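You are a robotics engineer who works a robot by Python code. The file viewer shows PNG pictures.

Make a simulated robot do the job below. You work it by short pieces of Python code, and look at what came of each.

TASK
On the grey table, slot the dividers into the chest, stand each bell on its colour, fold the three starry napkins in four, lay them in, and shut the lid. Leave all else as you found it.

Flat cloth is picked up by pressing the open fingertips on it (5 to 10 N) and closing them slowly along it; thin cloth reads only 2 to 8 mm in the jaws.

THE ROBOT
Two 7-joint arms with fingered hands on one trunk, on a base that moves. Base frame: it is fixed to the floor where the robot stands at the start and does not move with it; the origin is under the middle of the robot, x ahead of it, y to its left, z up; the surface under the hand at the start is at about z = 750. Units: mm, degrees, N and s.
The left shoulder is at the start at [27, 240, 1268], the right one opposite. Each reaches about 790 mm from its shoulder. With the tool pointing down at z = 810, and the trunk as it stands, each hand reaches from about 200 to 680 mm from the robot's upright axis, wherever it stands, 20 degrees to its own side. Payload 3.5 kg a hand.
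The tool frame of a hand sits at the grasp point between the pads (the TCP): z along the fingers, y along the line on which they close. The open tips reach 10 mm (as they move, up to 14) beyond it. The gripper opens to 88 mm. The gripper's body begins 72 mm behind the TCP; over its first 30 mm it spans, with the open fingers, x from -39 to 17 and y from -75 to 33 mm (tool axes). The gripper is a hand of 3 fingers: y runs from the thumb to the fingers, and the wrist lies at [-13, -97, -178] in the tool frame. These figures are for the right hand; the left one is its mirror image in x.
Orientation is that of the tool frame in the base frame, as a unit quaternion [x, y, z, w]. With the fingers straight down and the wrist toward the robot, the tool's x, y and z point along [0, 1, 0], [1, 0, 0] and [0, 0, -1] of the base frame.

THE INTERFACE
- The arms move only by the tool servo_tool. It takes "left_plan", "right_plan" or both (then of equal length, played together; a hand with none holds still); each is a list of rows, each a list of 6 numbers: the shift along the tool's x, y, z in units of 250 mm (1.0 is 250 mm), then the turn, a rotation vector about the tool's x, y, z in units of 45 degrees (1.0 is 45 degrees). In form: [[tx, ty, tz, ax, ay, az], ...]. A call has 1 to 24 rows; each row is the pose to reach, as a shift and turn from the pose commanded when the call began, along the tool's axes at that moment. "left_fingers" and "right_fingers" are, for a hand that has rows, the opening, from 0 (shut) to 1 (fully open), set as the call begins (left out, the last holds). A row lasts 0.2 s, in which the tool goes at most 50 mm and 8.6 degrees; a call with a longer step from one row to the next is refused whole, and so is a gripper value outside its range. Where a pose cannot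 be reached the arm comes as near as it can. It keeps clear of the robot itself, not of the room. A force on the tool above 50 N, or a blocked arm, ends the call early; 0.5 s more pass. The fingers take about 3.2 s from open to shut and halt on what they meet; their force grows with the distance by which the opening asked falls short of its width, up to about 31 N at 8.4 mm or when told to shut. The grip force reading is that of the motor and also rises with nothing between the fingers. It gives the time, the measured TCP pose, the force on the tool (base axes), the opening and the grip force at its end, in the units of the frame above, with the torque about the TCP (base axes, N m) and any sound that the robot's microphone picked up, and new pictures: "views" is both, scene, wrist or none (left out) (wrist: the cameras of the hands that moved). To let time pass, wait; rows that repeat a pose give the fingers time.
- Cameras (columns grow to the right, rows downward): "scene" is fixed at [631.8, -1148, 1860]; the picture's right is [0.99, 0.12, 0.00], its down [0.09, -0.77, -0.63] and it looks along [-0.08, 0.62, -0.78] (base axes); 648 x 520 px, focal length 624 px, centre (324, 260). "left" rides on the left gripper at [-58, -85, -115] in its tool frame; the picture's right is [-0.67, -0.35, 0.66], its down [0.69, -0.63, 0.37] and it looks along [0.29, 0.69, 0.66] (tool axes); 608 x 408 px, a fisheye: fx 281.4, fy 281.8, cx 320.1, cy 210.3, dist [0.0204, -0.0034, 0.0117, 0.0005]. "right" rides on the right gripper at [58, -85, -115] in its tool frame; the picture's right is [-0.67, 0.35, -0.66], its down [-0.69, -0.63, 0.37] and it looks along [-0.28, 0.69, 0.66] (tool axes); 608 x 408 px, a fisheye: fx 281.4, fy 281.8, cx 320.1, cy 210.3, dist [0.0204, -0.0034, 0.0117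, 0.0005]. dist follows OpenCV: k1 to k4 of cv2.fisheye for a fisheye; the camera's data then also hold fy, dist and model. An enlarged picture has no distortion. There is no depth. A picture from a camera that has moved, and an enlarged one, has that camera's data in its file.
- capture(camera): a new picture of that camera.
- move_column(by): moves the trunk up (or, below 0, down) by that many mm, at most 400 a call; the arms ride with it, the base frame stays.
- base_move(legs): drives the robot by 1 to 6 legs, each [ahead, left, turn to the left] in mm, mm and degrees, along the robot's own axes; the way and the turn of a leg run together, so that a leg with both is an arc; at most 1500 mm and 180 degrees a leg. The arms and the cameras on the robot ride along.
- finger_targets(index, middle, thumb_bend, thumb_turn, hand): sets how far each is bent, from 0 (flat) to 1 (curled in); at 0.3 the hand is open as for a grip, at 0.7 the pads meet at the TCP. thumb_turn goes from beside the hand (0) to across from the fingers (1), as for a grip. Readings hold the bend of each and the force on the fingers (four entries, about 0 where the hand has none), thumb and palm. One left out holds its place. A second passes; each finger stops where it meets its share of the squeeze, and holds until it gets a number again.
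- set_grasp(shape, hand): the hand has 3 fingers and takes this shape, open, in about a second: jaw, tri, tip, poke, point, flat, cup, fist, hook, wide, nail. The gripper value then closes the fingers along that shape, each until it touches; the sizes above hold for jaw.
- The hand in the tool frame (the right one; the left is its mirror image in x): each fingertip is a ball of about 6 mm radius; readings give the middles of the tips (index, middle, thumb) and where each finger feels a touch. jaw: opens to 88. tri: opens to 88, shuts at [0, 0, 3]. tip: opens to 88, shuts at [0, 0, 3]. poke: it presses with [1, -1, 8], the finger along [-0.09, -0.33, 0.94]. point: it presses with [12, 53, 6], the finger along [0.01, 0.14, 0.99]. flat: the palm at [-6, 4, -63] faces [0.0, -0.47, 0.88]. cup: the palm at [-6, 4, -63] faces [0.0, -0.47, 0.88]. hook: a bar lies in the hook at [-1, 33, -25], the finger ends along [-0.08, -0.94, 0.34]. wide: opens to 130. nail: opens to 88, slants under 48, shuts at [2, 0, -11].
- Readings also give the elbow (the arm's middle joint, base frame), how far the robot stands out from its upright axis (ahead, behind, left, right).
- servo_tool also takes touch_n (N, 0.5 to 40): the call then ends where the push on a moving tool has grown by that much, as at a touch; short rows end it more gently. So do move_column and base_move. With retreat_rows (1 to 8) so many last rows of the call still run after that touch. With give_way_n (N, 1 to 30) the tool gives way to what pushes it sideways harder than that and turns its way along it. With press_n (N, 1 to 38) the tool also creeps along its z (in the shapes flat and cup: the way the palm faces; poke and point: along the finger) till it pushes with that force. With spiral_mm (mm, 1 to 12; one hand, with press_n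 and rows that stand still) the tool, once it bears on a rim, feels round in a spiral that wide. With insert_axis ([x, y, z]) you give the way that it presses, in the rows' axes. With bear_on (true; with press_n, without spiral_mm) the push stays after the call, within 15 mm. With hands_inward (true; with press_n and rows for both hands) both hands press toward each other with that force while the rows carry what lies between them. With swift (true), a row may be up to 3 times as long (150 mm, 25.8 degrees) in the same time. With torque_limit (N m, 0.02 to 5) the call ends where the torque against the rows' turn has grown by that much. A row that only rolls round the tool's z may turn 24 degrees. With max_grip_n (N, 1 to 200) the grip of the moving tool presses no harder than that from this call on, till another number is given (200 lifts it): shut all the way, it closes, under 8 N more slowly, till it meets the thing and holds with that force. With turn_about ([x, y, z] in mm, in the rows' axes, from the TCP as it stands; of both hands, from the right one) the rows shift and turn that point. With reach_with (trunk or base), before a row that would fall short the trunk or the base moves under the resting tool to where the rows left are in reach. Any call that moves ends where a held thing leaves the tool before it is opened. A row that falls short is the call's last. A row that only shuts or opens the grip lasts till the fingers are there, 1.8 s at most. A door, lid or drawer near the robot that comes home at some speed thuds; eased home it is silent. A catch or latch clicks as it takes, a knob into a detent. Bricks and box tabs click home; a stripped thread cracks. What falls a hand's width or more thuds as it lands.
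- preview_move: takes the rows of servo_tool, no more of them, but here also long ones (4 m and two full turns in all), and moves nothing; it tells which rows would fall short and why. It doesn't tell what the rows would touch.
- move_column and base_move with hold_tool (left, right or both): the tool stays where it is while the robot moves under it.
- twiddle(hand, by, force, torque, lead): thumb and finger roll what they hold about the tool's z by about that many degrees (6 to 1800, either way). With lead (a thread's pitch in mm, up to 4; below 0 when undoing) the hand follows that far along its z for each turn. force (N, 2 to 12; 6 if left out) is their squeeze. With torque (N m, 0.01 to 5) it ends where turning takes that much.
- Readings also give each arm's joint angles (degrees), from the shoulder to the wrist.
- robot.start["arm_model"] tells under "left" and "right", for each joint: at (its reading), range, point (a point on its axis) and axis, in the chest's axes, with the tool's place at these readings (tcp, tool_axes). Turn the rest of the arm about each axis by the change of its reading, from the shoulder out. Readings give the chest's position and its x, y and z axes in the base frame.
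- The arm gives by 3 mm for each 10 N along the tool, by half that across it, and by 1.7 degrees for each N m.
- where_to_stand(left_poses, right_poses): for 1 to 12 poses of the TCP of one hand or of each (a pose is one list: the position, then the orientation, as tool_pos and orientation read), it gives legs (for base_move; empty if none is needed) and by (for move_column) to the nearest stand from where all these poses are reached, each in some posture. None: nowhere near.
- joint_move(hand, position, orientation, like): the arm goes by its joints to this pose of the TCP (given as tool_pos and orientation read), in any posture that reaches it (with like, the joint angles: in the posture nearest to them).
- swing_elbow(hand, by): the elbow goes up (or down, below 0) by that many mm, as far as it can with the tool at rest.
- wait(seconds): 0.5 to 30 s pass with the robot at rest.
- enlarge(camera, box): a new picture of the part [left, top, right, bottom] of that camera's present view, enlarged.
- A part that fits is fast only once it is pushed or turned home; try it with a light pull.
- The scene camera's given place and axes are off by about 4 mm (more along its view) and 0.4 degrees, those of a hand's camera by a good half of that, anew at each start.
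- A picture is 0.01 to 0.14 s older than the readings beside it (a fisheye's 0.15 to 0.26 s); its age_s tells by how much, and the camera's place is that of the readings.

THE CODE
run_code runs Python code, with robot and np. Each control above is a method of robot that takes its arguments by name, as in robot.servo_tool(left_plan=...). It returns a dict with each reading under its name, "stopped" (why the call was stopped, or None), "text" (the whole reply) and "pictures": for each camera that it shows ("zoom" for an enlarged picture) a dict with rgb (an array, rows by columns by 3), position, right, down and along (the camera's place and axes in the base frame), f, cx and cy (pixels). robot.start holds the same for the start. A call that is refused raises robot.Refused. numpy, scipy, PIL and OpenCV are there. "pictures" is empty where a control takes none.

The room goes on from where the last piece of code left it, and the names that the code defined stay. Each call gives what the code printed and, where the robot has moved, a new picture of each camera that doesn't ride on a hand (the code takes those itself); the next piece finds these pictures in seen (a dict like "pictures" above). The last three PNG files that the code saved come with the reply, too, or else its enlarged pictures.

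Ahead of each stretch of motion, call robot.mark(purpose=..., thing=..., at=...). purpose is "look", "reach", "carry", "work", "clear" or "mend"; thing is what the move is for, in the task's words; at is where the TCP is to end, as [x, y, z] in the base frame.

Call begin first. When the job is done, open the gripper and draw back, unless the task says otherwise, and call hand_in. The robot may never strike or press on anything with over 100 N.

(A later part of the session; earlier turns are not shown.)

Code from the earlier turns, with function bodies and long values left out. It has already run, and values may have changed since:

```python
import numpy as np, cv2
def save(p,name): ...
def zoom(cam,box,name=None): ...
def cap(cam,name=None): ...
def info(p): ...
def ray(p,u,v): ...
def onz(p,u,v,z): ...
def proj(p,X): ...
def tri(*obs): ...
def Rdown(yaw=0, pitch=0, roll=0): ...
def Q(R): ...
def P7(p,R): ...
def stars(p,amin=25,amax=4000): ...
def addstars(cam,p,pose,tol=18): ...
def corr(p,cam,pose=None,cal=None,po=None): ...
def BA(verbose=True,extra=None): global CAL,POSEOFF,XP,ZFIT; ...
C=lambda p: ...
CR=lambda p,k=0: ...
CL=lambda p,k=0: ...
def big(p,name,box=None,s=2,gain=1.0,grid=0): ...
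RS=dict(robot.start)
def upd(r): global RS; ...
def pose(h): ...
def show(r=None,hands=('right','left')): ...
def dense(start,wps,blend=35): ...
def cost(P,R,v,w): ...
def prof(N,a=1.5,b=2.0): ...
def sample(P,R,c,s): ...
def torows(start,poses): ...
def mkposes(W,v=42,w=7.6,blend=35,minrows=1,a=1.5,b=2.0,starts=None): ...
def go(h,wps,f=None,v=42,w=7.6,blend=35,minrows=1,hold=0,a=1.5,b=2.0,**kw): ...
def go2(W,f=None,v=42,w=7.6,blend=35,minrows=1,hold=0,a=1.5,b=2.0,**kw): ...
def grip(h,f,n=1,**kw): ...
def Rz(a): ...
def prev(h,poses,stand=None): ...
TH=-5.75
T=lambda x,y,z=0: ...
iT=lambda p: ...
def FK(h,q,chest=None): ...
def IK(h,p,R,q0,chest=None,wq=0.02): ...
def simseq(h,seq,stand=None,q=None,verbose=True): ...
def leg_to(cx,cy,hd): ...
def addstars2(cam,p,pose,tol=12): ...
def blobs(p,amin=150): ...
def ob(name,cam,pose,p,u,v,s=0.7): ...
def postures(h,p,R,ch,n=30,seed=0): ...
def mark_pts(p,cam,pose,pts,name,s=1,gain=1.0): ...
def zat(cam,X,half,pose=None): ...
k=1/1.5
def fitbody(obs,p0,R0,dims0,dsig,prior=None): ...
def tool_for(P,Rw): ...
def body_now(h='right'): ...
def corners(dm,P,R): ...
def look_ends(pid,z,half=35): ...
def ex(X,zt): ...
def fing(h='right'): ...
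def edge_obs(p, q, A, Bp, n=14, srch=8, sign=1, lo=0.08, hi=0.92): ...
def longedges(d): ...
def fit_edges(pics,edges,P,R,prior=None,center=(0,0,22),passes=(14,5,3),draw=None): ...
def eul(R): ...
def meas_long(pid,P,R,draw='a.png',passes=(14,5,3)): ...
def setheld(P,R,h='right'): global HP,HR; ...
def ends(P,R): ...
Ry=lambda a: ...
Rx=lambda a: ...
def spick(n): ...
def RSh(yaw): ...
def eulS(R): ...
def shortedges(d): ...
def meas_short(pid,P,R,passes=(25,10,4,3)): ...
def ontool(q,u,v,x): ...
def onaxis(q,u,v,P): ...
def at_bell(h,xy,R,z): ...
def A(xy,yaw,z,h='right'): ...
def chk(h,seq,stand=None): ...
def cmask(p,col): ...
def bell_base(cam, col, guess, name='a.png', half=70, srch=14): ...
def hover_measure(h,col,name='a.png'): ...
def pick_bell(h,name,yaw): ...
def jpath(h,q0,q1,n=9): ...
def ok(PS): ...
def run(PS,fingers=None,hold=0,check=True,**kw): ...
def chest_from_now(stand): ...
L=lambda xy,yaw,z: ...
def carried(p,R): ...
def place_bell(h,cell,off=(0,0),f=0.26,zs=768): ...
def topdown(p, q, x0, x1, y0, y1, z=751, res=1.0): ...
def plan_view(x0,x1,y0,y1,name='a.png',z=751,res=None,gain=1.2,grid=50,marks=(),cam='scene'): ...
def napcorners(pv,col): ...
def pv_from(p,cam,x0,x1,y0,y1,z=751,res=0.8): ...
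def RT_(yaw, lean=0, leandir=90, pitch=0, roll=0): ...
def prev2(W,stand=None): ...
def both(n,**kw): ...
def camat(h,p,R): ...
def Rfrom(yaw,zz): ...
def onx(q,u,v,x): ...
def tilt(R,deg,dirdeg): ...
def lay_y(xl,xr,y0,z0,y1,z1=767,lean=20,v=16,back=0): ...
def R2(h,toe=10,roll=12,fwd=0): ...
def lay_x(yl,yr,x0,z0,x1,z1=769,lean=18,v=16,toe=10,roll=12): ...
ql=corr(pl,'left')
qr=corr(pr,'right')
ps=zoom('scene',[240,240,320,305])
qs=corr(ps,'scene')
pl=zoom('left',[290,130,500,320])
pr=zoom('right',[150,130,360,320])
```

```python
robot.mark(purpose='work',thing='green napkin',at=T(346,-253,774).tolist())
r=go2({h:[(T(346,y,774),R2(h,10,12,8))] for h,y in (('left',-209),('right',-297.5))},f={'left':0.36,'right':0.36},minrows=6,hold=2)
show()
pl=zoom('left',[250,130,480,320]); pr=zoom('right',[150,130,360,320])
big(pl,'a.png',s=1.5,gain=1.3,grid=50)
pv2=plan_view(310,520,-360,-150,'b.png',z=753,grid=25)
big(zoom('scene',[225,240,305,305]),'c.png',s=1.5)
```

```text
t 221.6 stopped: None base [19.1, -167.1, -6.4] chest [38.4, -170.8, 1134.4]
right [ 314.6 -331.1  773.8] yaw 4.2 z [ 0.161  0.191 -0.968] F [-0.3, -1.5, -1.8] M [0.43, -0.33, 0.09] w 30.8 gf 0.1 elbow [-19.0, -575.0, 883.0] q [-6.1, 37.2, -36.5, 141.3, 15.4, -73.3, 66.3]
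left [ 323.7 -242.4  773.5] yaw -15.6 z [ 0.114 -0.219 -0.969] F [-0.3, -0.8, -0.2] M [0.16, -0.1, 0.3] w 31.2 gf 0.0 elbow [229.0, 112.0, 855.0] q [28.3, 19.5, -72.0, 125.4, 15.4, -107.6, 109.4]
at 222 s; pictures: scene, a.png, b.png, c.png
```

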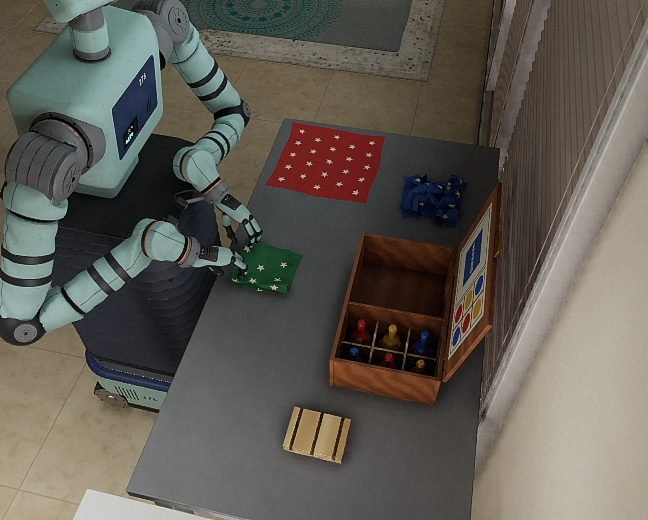

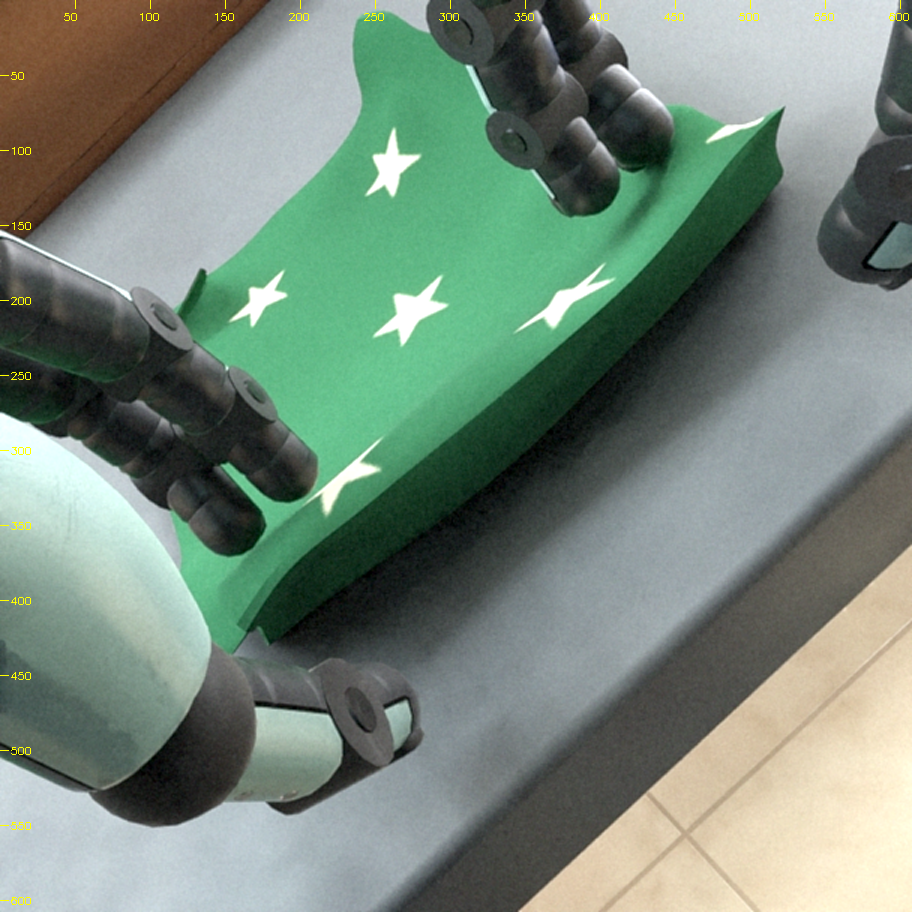

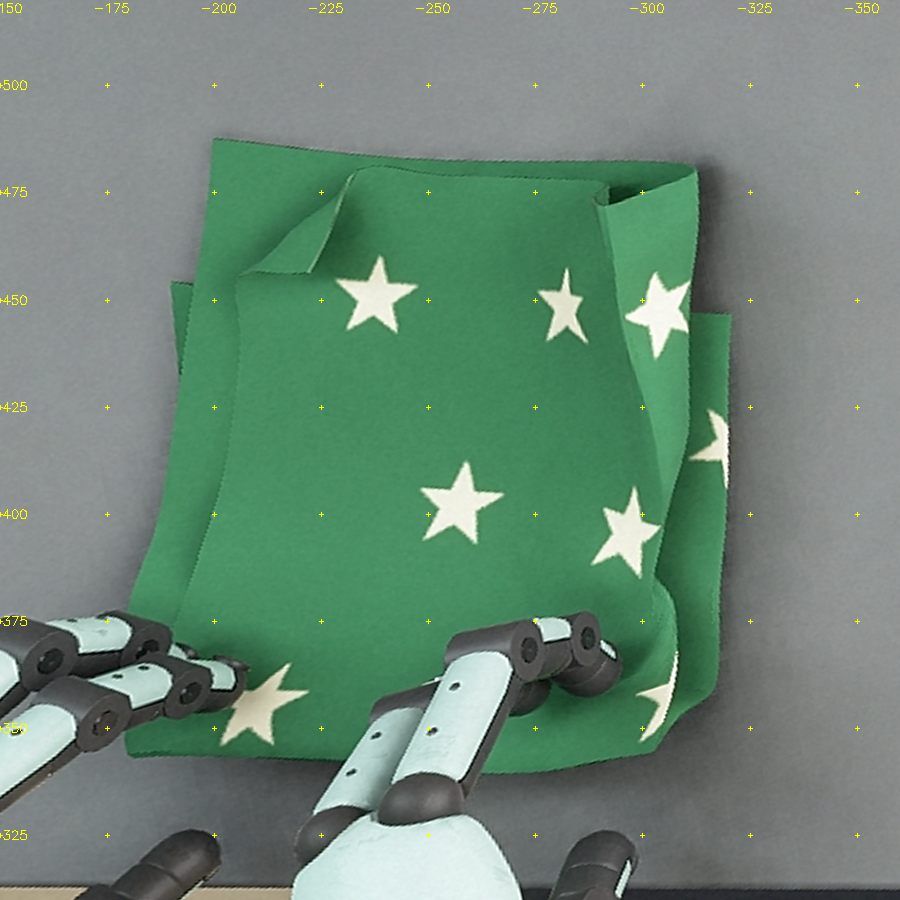

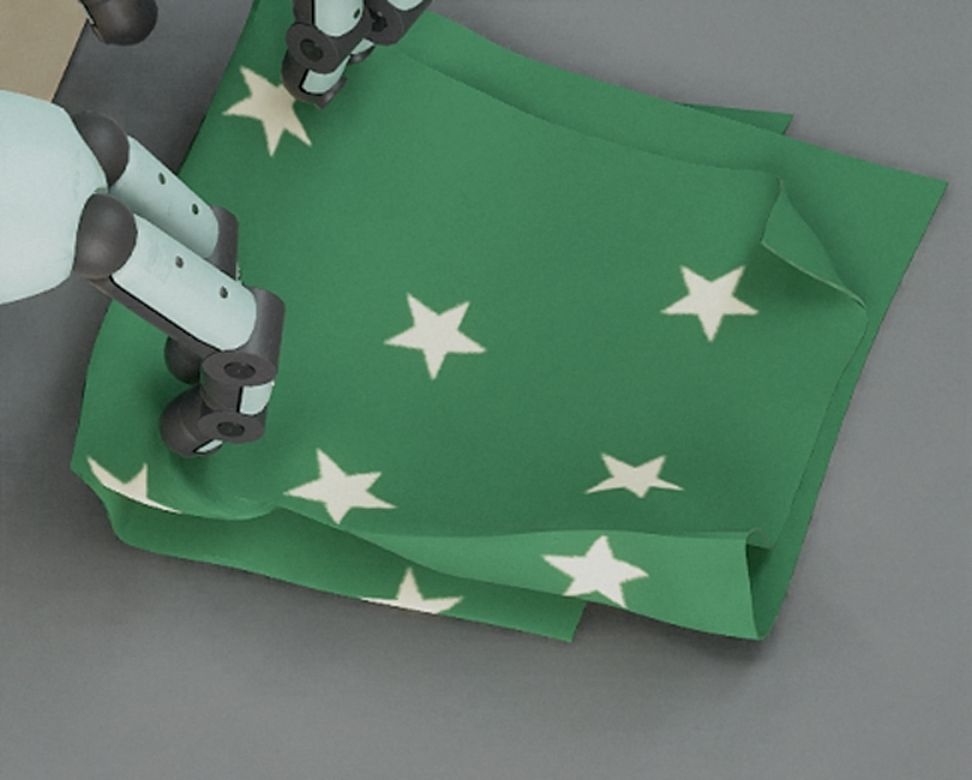

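```python
def ST(x,y,hd=0,dz=0):
    c=T(x,y); return (c[0],c[1],TH+hd,dz)
seq1={'left':[(T(576,139,800),RT_(-90)),(T(576,139,760),RT_(-90)),(T(576,60,890),RT_(-90)),(T(576,0,890),RT_(-90)),(T(576,-125,772),RT_(-90,20,-90))],
      'right':[(T(363,147,800),RT_(90)),(T(363,147,760),RT_(90)),(T(363,60,890),RT_(90)),(T(363,0,890),RT_(90)),(T(363,-125,772),RT_(90,20,-90))]}
seq2={h:[(T(481,y,800),R2(h)),(T(481,y,760),R2(h)),(T(530,y,897),R2(h)),(T(410,y,775),R2(h,10,12,22))] for h,y in (('left',-25),('right',-115))}
for st in [(36,-20),(36,20),(36,60),(60,20),(10,20)]:
    s=ST(*st); print('==',st)
    print(prev2({h:seq1[h]+seq2[h] for h in seq1},s)[:500])
s=ST(36,20)
for h in seq1: print(h); simseq(h,seq1[h]+seq2[h],s)
```

```text
== (36, -20)
every row is in reach
== (36, 20)
left hand would fall short: row 5 (row 5: the arm is stretched; short by 24.0 mm and 3.0 degrees; another posture of the arm reaches the last pose; with reach_with the robot looks for a place from which the rows are in reach)
== (36, 60)
left hand would fall short: row 5, 6 (row 5: the arm is stretched; short by 54.0 mm and 6.0 degrees; another posture of the arm reaches the last pose; with reach_with the robot looks for a place from which the rows are in reach)
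== (60, 20)
every row is in reach
== (10, 20)
left hand would fall short: row 5, 6 (row 5: the arm is stretched; short by 53.0 mm and 6.0 degrees; another posture of the arm reaches the last pose; with reach_with the robot looks for a place from which the rows are in reach)
left
[587.  81. 800.] err 0.0/0.0 [ 60.  42. -52.  75. 118. -76. -38.] elbow [ 389.  357. 1010.]
[587.  81. 760.] err 0.0/0.0 [ 58.  38. -53.  69. 115. -74. -44.] elbow [384. 345. 990.]
[579.   2. 890.] err 0.0/0.0 [ 73.  38. -55.  79. 118. -78. -21.] elbow [ 420.  320. 1054.]
[573. -58. 890.] err 0.0/0.0 [ 77.  30. -57.  74. 115. -76. -18.] elbow [ 430.  272. 1056.]
[ 561. -182.  772.] err 15.1/15.1 [ 89. -14. -76.  11. 115. -70. -34.] elbow [ 356.   47. 1057.]
[476. -73. 800.] err 148.0/148.0 [ 89. -20. -49.   4.  70. -86.  62.] elbow [ 338.   26. 1067.]
[476. -73. 760.] err 139.2/139.2 [ 83. -21. -38.   4.  51. -78.  60.] elbow [ 335.   32. 1046.]
[525. -78. 897.] err 135.0/135.0 [101. -14.  -7.   4.  45. -96.  56.] elbow [ 371.   44. 1136.]
[405. -66. 775.] err 0.0/77.2 [ 26.  18. -68. 117.  -5. -89.  98.] elbow [235. 297. 851.]
right
[376. 110. 800.] err 0.0/0.0 [ 49.  12. -58. 104.  72. -85.  15.] elbow [ 289. -252.  909.]
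[376. 110. 760.] err 0.0/0.0 [ 46.  11. -60.  99.  68. -79.   9.] elbow [ 272. -251.  896.]
[367.  23. 890.] err 0.0/0.0 [ 56.  29. -51. 124.  90. -92.  26.] elbow [ 312. -335.  962.]
[361. -36. 890.] err 0.0/0.0 [ 50.  40. -46. 130.  95. -91.  21.] elbow [ 281. -390.  967.]
[ 349. -161.  772.] err 0.0/0.0 [  9.  45. -21. 116. 112. -75. -45.] elbow [  86. -436.  910.]
[ 467. -163.  800.] err 0.0/0.0 [ 14.  14. -12. 122.  47. -98.  49.] elbow [ 123. -295.  838.]
[ 467. -163.  760.] err 0.0/0.0 [ 11.  14. -14. 117.  41. -87.  44.] elbow [ 107. -297.  837.]
[ 516. -168.  897.] err 0.0/0.0 [  32.   14.   -6.  121.   63. -121.   63.] elbow [ 218. -293.  869.]
[ 396. -155.  775.] err 0.0/0.0 [-12.  21. -24. 132.   9. -51.  39.] elbow [ -21. -317.  855.]
at 222 s; pictures: scene
```

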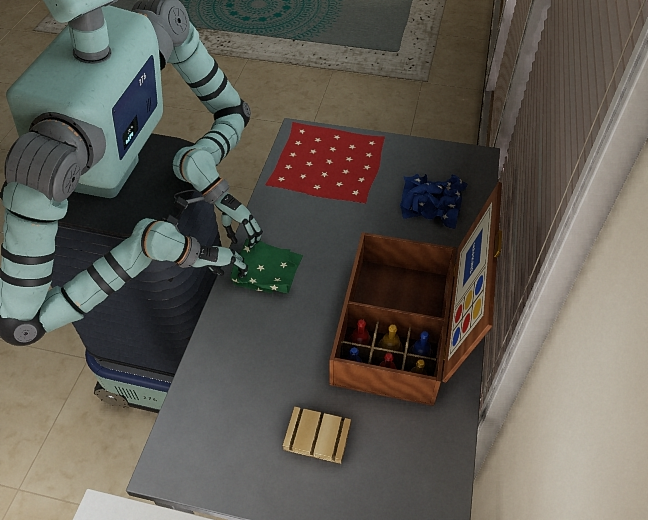

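```python
SX,SY=45,10
s=ST(SX,SY)
seq1={'left':[(T(576,139,800),RT_(-90)),(T(576,139,760),RT_(-90)),(T(576,110,897),RT_(-90)),(T(576,-20,772),RT_(-90,20,-90))],
      'right':[(T(363,147,800),RT_(90)),(T(363,147,760),RT_(90)),(T(363,110,897),RT_(90)),(T(363,-20,772),RT_(90,20,-90))]}
seq2={h:[(T(481,y+130,800),R2(h)),(T(481,y+130,760),R2(h)),(T(540,y,897),R2(h)),(T(415,y,775),R2(h,10,12,22))] for h,y in (('left',-45),('right',-130))}
print(prev2({h:seq1[h]+seq2[h] for h in seq1},s))
cur=iT(np.array(RS['robot x, y, heading'][:2]+[0])); dx,dy=SX-cur[0],SY-cur[1]; print(dx,dy)
robot.mark(purpose='clear',thing='green napkin',at=T(363-dx,147-dy,825).tolist())
W={'left':[(T(350,-207,812),R2('left',10,12,6),20),(T(576-dx,139-dy,825),RT_(-90))],
   'right':[(T(348,-296,812),R2('right',10,12,6),20),(T(363-dx,147-dy,825),RT_(90))]}
r=go2(W,f={'left':0.5,'right':0.5})
robot.mark(purpose='reach',thing='red napkin',at=T(363,147,825).tolist())
upd(robot.base_move([leg_to(*s[:3])])); show()
print(iT(np.array(RS['robot x, y, heading'][:2]+[0])),[iT(pose(h)[0]).round(1) for h in ('left','right')])
pv=plan_view(310,630,-30,290,'a.png'); 
pv2=plan_view(310,520,-360,-150,'b.png',z=753,grid=25)
```

```text
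every row is in reach
9.254676206029643 174.34564742293665
Traceback (most recent call last):
  File "code113", line 11, in <module>
    r=go2(W,f={'left':0.5,'right':0.5})
  File "code12", line 62, in go2
    return run(mkposes(W,v,w,blend,minrows,a,b),f,hold,**kw)
  File "code72", line 8, in run
    if check: ok(PS)
              ~~^^^^
  File "code72", line 5, in ok
    if 'every row is in reach' not in t: raise RuntimeError(t)
                                         ^^^^^^^^^^^^^^^^^^^^^
RuntimeError: right hand would fall short: row 2, 3 (row 2: joint 4 at its end (1 is at the shoulder); short by 25.0 mm and 2.0 degrees; another posture of the arm reaches the last pose; with reach_with the robot looks for a place from which the rows are in reach)
left fingertips at the last pose, as now bent (base frame): [[554.0, -114.0, 823.0], [568.0, -115.0, 823.0], [563.0, -70.0, 823.0]]
right fingertips at the last pose, as now bent (base frame): [[346.0, -40.0, 821.0], [361.0, -42.0, 821.0], [347.0, -86.0, 821.0]]
at 222 s; pictures: scene
```

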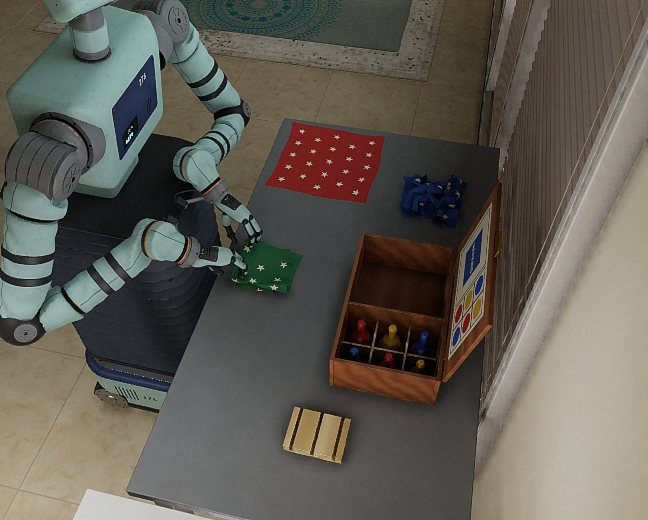

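```python
robot.mark(purpose='clear',thing='green napkin',at=T(363-dx,147-dy,820).tolist())
W={'left':[(T(352,-207,797),R2('left',10,12,0),12),(T(410,-170,820),R2('left',30,8,-3),30),(T(576-dx,139-dy,820),RT_(-90))],
   'right':[(T(354,-294,795),R2('right',12,10,-6),12),(T(392,-235,815),R2('right',32,8,-3),30),(T(363-dx,147-dy,820),RT_(90))]}
PS=mkposes(W)
simseq('right',PS['right'][::2])
r=go2(W,f={'left':0.5,'right':0.5})
robot.mark(purpose='reach',thing='red napkin',at=T(363,147,820).tolist())
upd(robot.base_move([leg_to(*s[:3])])); show()
print(iT(np.array(RS['robot x, y, heading'][:2]+[0])),[iT(pose(h)[0]).round(1) for h in ('left','right')])
pv=plan_view(310,630,-30,290,'a.png'); 
pv2=plan_view(310,520,-360,-150,'b.png',z=753,grid=25)
```

```text
[ 317. -330.  779.] err 0.0/0.0 [ -3.  37. -35. 142.  23. -79.  67.] elbow [  -3. -575.  881.]
[ 331. -318.  799.] err 0.0/0.0 [   9.   35.  -33.  140.   48. -100.   72.] elbow [  65. -570.  872.]
[ 362. -267.  814.] err 0.0/0.0 [ 20.  31. -38. 135.  52. -98.  62.] elbow [ 125. -553.  871.]
[ 363. -226.  816.] err 0.0/0.0 [ 27.  29. -43. 130.  57. -95.  51.] elbow [ 161. -539.  876.]
[ 358. -172.  817.] err 0.0/0.0 [ 34.  23. -48. 124.  61. -94.  42.] elbow [ 200. -508.  880.]
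[ 354. -118.  819.] err 0.0/0.0 [ 42.  16. -53. 116.  67. -92.  32.] elbow [ 237. -469.  891.]
[350. -70. 820.] err 0.0/0.0 [ 48.   9. -56. 106.  72. -91.  21.] elbow [ 263. -427.  905.]
Traceback (most recent call last):
  File "code114", line 8, in <module>
    upd(robot.base_move([leg_to(*s[:3])])); show()
        ~~~~~~~~~~~~~~~^^^^^^^^^^^^^^^^^^
TypeError: Robot.__getattr__.<locals>.call() takes 0 positional arguments but 1 was given
at 226 s; pictures: scene
```

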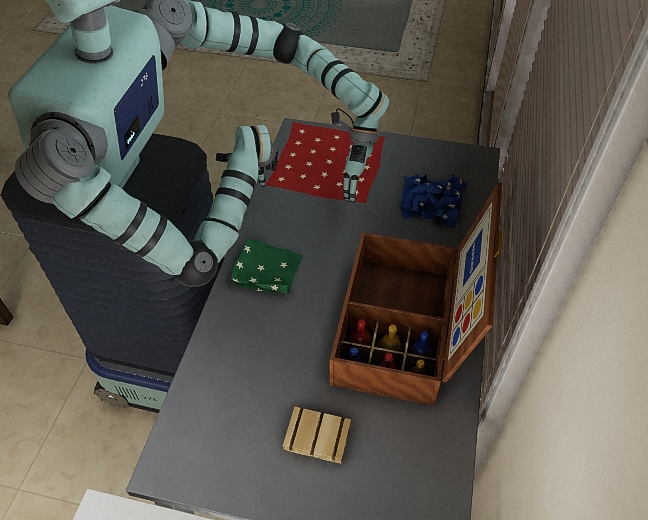

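```python
robot.mark(purpose='reach',thing='red napkin',at=T(363,147,820).tolist())
upd(robot.base_move(legs=[leg_to(*s[:3])])); show()
print(iT(np.array(RS['robot x, y, heading'][:2]+[0])),[iT(pose(h)[0]).round(1) for h in ('left','right')])
pv=plan_view(310,630,-30,290,'a.png'); 
big(cap('left'),'b.png',s=2); big(cap('right'),'c.png',s=2)
```

```text
t 227.7 stopped: None base [44.9, 5.3, -5.4] chest [67.6, 6.1, 1133.7]
right [373.5 117.  819.2] yaw 84.8 z [ 0.004 -0.004 -1.   ] F [-1.2, -1.1, 0.1] M [0.23, -0.36, -0.32] w 42.6 gf 0.0 elbow [307.0, -249.0, 917.0] q [52.2, 9.8, -59.0, 105.7, 73.2, -88.0, 21.2]
left [586.1  90.4 819.8] yaw -95.2 z [ 0.002 -0.006 -1.   ] F [0.5, -0.5, -0.4] M [-0.05, -0.13, -0.05] w 43.2 gf 0.0 elbow [387.0, 372.0, 1017.0] q [59.0, 46.8, -50.0, 81.9, 118.4, -77.5, -34.1]
[44.143  9.772  0.   ] [array([574.1, 148.7, 819.8]), array([359.9, 153.8, 819.2])]
at 228 s; pictures: scene, a.png, b.png, c.png
```

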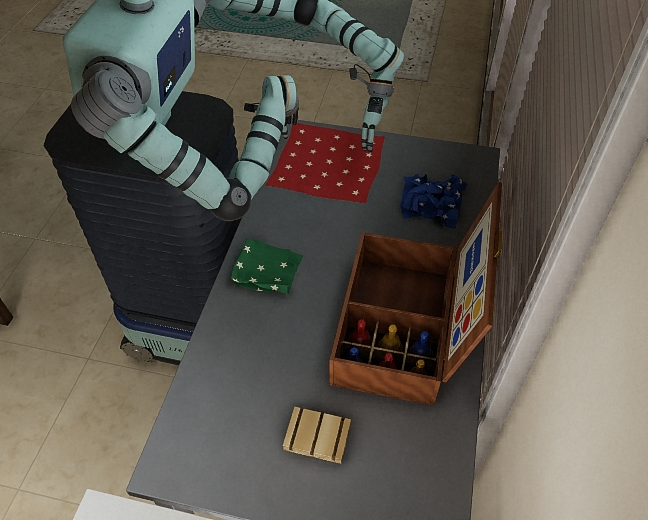

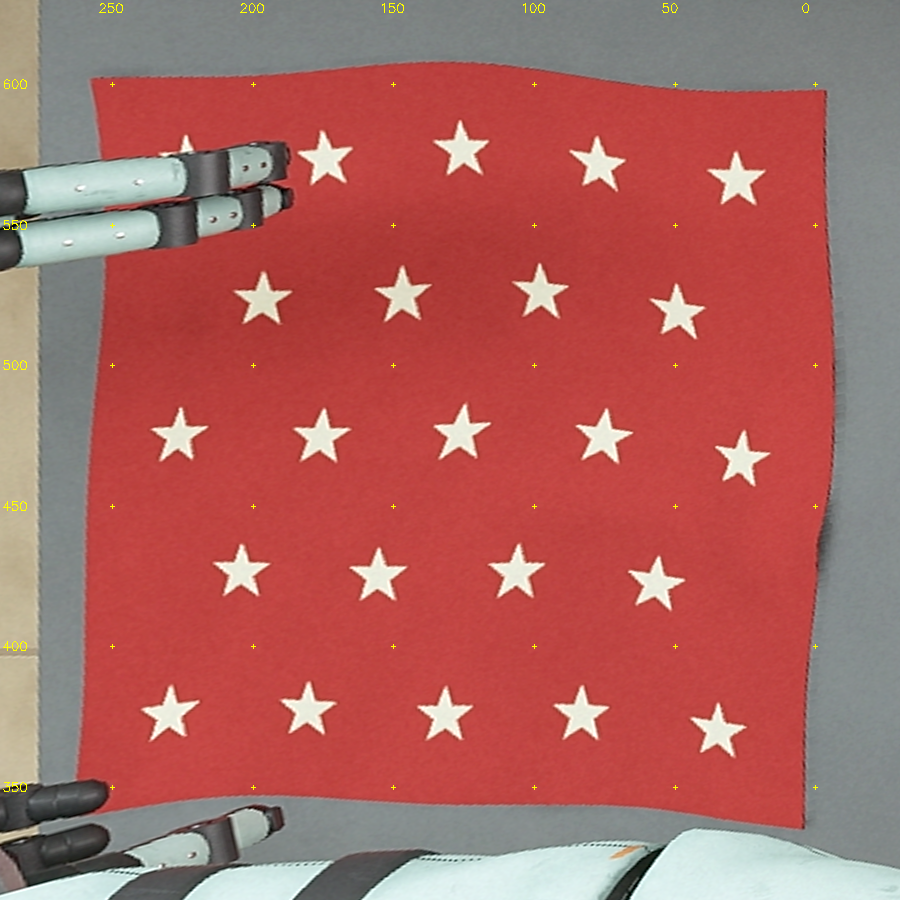

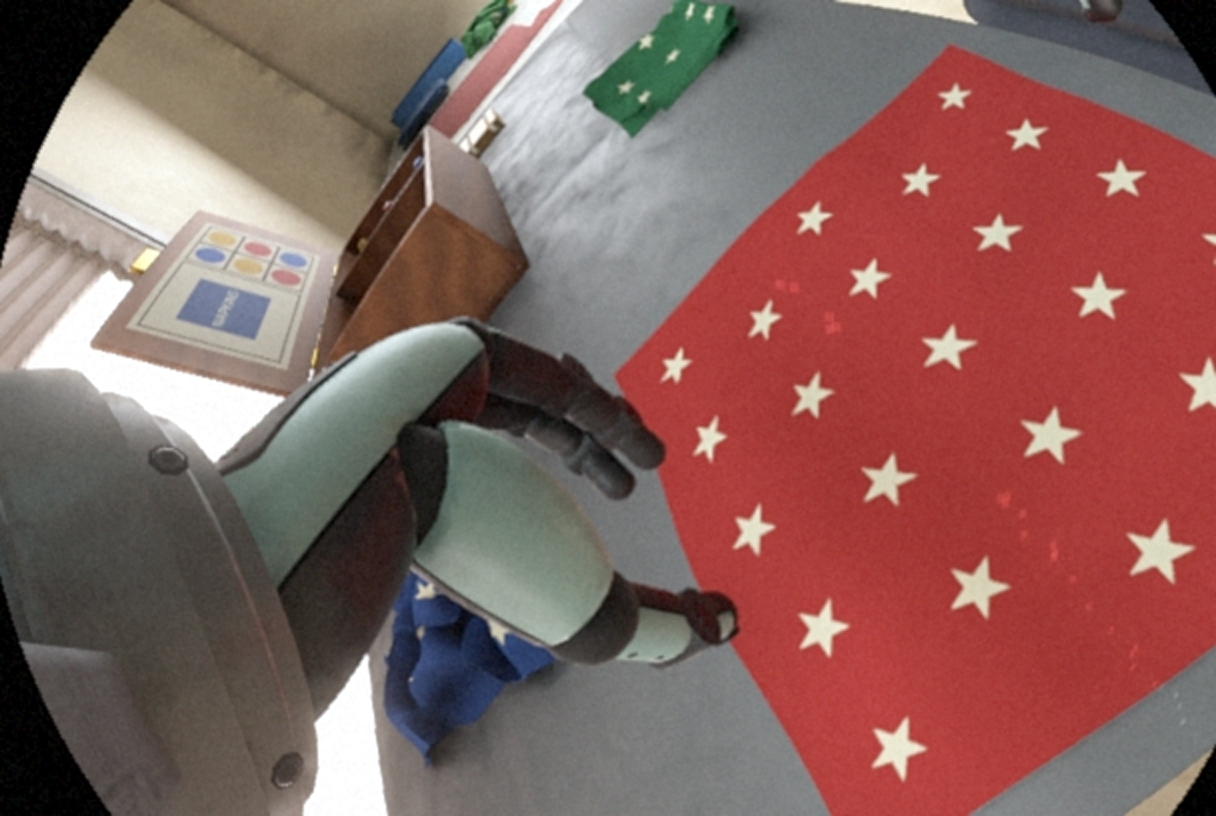

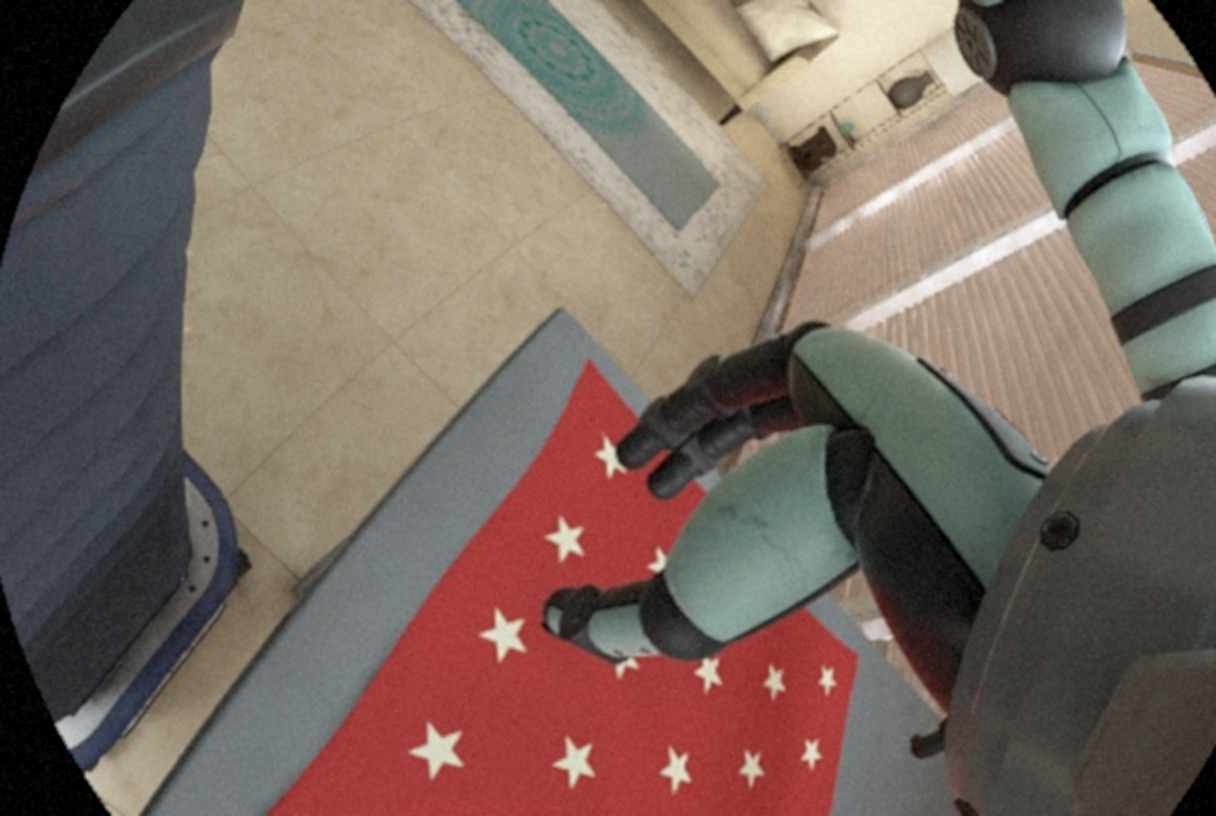

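```python
robot.mark(purpose='reach',thing='red napkin',at=T(368.5,143.5,760).tolist())
go2({'left':[(T(583,138,766),RT_(-90))],'right':[(T(368.5,143.5,766),RT_(90))]},v=30)
both(5,press_n=6); show()
both(10,press_n=6,left_fingers=0,right_fingers=0,max_grip_n=14); show()
print([iT(pose(h)[0]).round(1) for h in ('left','right')])
pv=plan_view(310,630,-30,290,'a.png'); 
big(cap('left'),'b.png',s=2); big(cap('right'),'c.png',s=2)
```

```text
t 230.3 stopped: None base [44.9, 5.2, -5.5] chest [66.8, 4.2, 1133.8]
right [381.1 104.6 760.2] yaw 84.3 z [-0.002  0.006 -1.   ] F [0.5, -0.3, 6.4] M [0.18, 0.04, -0.02] w 43.6 gf 0.0 elbow [283.0, -261.0, 897.0] q [46.3, 11.1, -60.8, 99.5, 67.6, -78.4, 10.5]
left [593.4  77.8 761.6] yaw -95.7 z [-0.002  0.004 -1.   ] F [-0.1, -0.4, 0.6] M [-0.03, 0.04, 0.07] w 43.2 gf 0.0 elbow [386.0, 342.0, 989.0] q [56.8, 39.4, -50.8, 71.3, 114.8, -75.1, -42.3]
t 235.0 stopped: None base [44.9, 5.2, -5.5] chest [65.9, 4.1, 1133.8]
right [380.5 105.  761.6] yaw 84.3 z [ 0.     0.006 -1.   ] F [0.8, -1.3, 7.0] M [0.03, -0.03, -0.17] w 0.0 gf 13.4 elbow [283.0, -261.0, 897.0] q [46.5, 11.1, -60.8, 99.6, 67.7, -78.5, 10.7]
left [593.3  77.8 759.4] yaw -95.7 z [ 0.     0.004 -1.   ] F [-1.4, 1.1, 5.6] M [0.07, -0.04, 0.04] w 0.0 gf 14.4 elbow [386.1, 341.0, 987.0] q [56.7, 39.1, -50.7, 70.7, 114.6, -75.0, -42.7]
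[array([582.5, 136.9, 759.4]), array([368.1, 142.6, 761.6])]
at 235 s; pictures: scene, a.png, b.png, c.png
```

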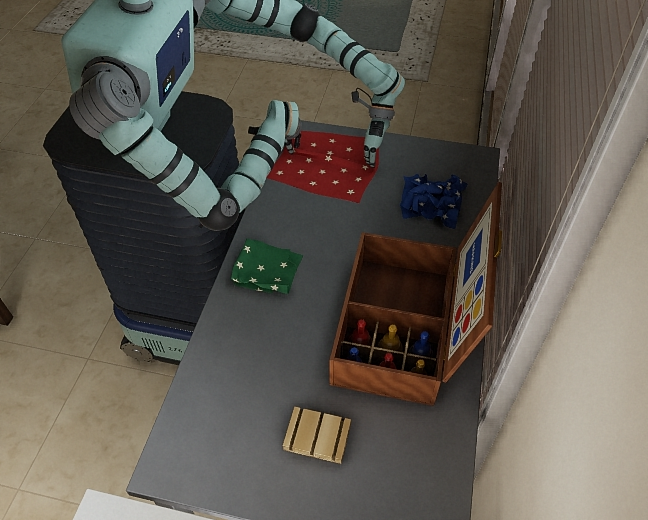

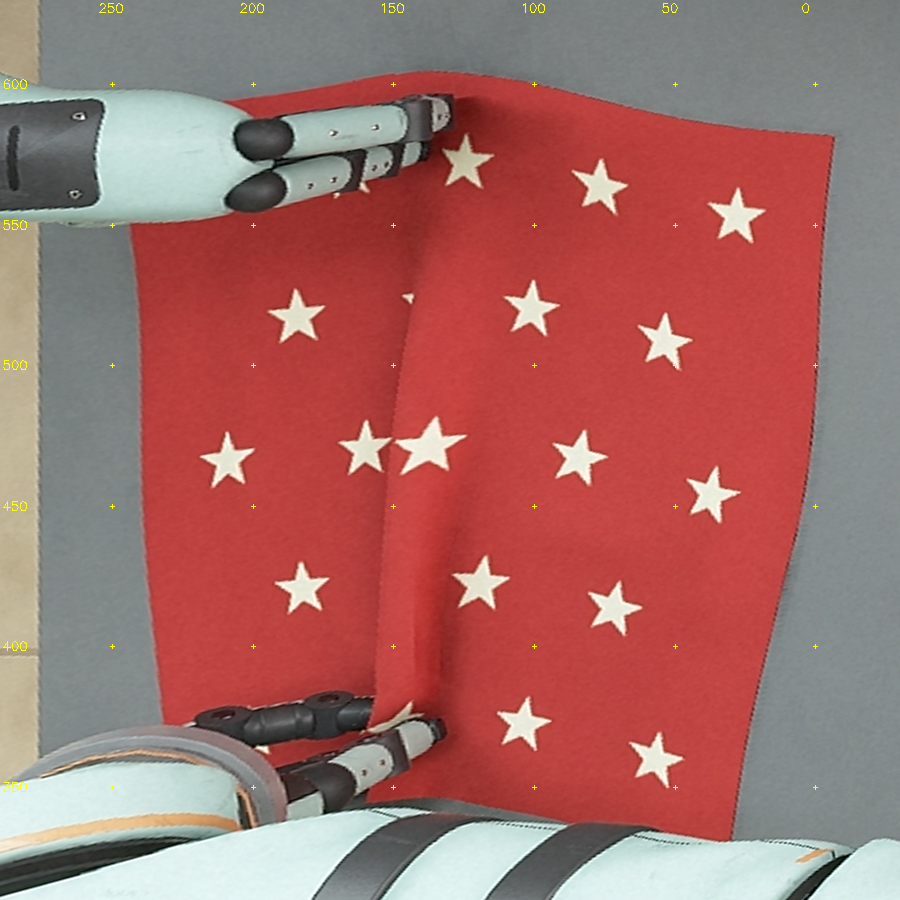

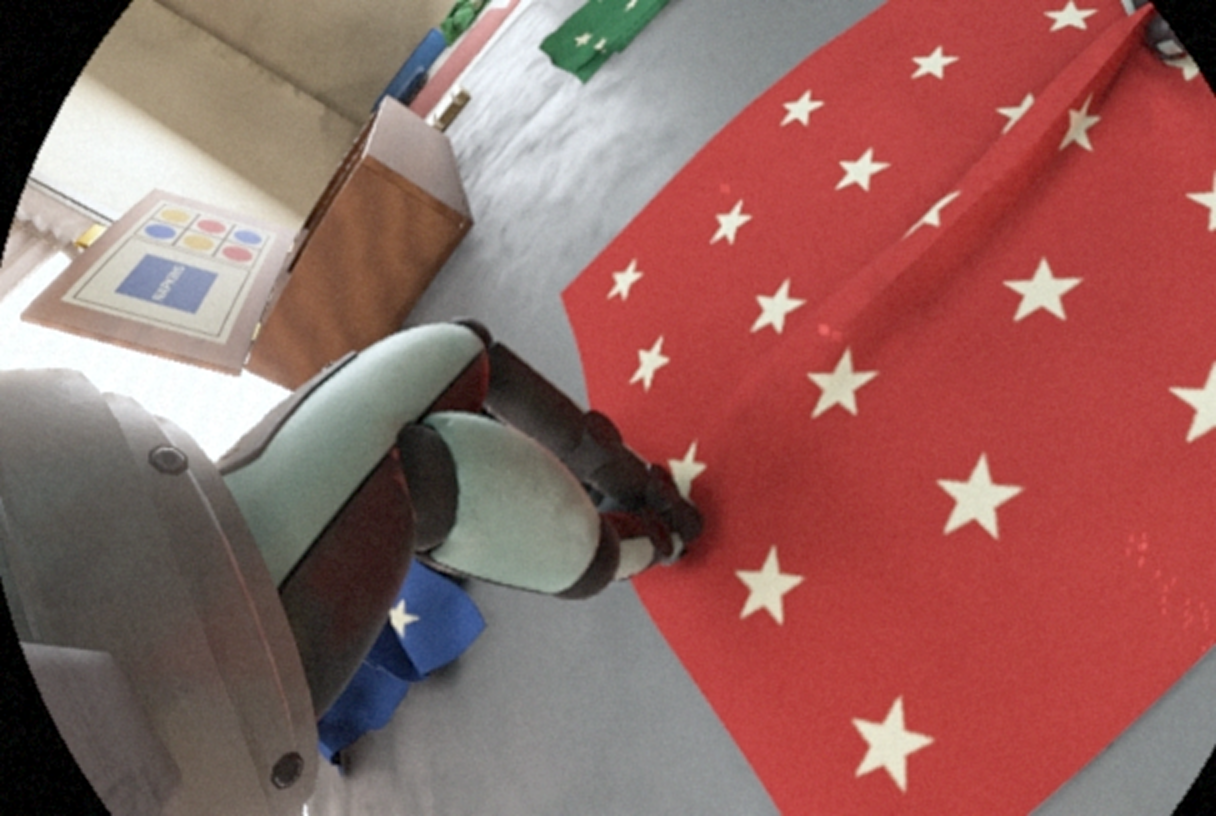

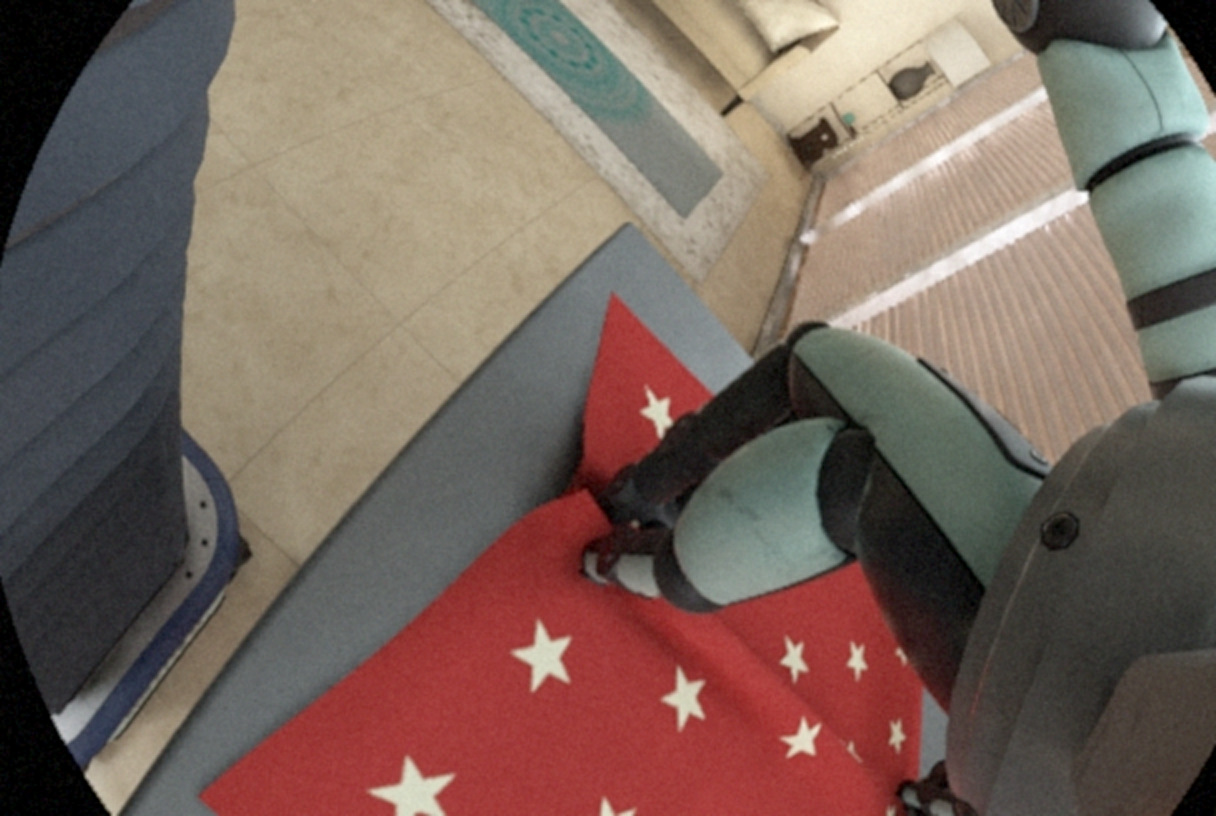

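```python
big(zat('left',pose('left')[0],45),'a.png',s=1.5,gain=1.6)
big(zat('scene',pose('left')[0],30),'b.png',s=1.5,gain=1.2)
fing('left'); fing('right')
```

```text
235.0 [[-5.7, -1.7, 2.3], [9.3, 2.9, 1.5], [2.2, -0.8, 1.2]] [0.0, 0.0, 0.1, 0.0, 0.1, 0.0] [[-2.0, 6.9, 1.7], [6.0, 5.7, 3.7], [1.0, -3.8, 3.2]] 14.4
235.0 [[4.2, 0.9, 3.5], [-10.8, 0.4, 3.5], [-1.8, -8.8, 3.0]] [0.0, 0.1, 0.0, 0.0, 0.0, 0.1] [[2.7, 6.8, 2.5], [-7.2, 5.3, 2.4], [-2.0, -4.0, 3.1]] 13.4
at 235 s; pictures: a.png, b.png
```

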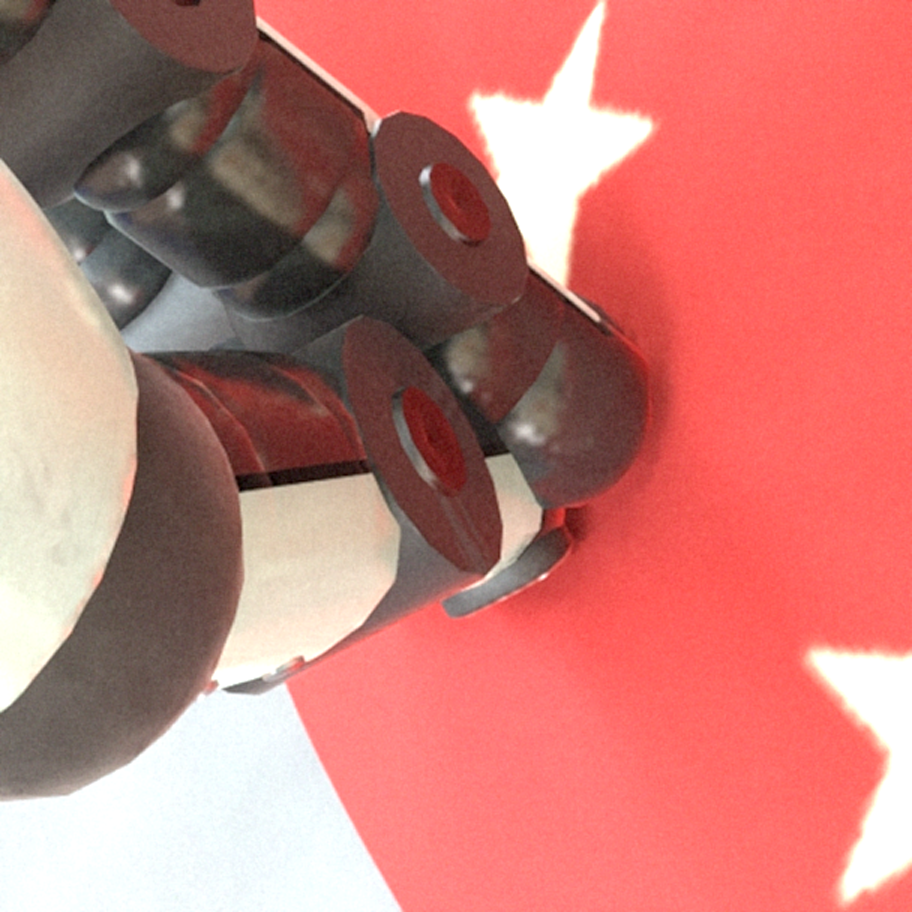

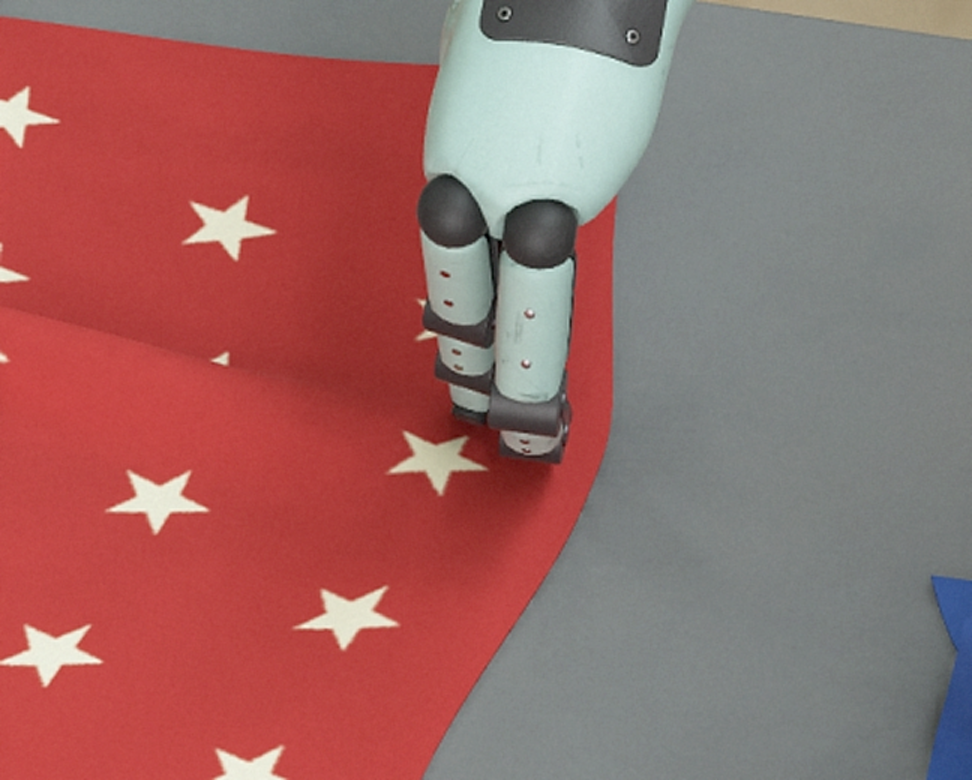

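```python
robot.mark(purpose='mend',thing='red napkin',at=T(581,137,760).tolist())
go('left',[(T(581.5,137,770),RT_(-90),0),(T(581,137,770),RT_(-90),0),(T(581,137,763),RT_(-90))],f=0.5,v=4,a=0.3,b=1,hold=2)
show(hands=['left'])
def press1(h,n=4,N=6,**kw): return upd(robot.servo_tool(**{h+'_plan':[[0]*6]*n},press_n=N,**kw))
r=press1('left',5); show(hands=['left']); fing('left')
```

```text
t 236.6 stopped: None base [44.9, 5.2, -5.5] chest [66.7, 4.0, 1133.8]
left [592.1  78.  761. ] yaw -95.7 z [-0.002  0.004 -1.   ] F [-0.1, -0.8, 0.3] M [0.01, -0.13, 0.22] w 44.0 gf 0.1 elbow [385.0, 343.0, 988.0] q [56.6, 39.5, -50.7, 71.6, 114.6, -75.1, -42.2]
t 237.8 stopped: None base [44.9, 5.2, -5.5] chest [65.8, 4.0, 1133.9]
left [592.   77.3 760.4] yaw -95.7 z [-0.    -0.002 -1.   ] F [-0.1, -0.3, 7.6] M [0.05, -0.07, 0.19] w 44.6 gf 0.1 elbow [385.0, 342.0, 987.0] q [56.4, 39.2, -50.4, 71.3, 114.7, -74.9, -42.7]
237.8 [[-4.7, 28.6, 2.7], [8.2, 26.8, 2.8], [0.0, -29.2, 2.3]] [0.1, 0.0, 0.0, 0.1, 0.0, 0.0] [[-2.0, 6.9, 1.7], [6.0, 5.7, 3.7], [1.0, -3.8, 3.2]] 0.1
at 238 s; pictures: scene
```

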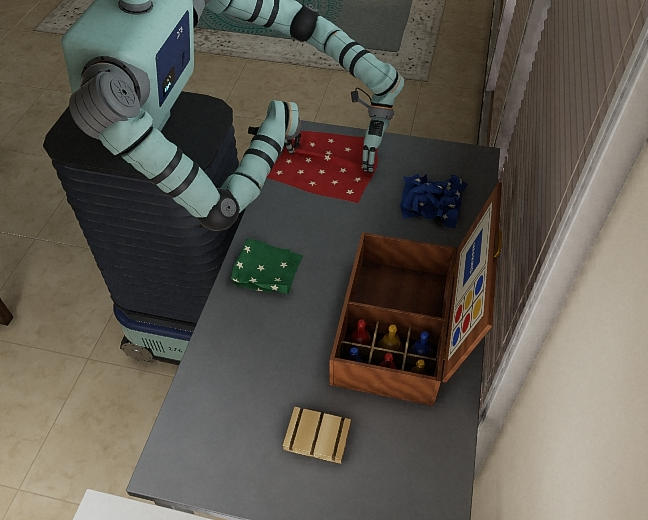

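```python
r=press1('left',8,left_fingers=0,max_grip_n=14); show(); fing('left')
pv=plan_view(310,630,-30,290,'a.png'); 
big(cap('left'),'b.png',s=2)
```

```text
t 241.8 stopped: None base [44.9, 5.2, -5.5] chest [65.9, 4.0, 1133.8]
right [380.3 104.7 761.5] yaw 84.3 z [ 0.     0.006 -1.   ] F [-0.4, -0.4, 6.5] M [0.06, -0.01, -0.17] w 0.0 gf 14.0 elbow [283.0, -261.0, 897.0] q [46.4, 11.2, -60.8, 99.6, 67.7, -78.5, 10.7]
left [591.9  77.4 760.8] yaw -95.7 z [ 0.     0.002 -1.   ] F [-0.1, -0.4, 6.0] M [0.14, -0.01, 0.12] w 0.0 gf 14.1 elbow [385.0, 342.0, 987.0] q [56.5, 39.3, -50.6, 71.4, 114.6, -75.0, -42.4]
241.8 [[-4.2, 1.7, 3.7], [7.4, 0.3, 2.9], [1.3, -8.5, 3.5]] [0.0, 0.0, 0.1, 0.1, 0.1, 0.0] [[-2.0, 6.9, 1.7], [6.0, 5.7, 3.7], [1.0, -3.8, 3.2]] 14.1
at 242 s; pictures: scene, a.png, b.png
```

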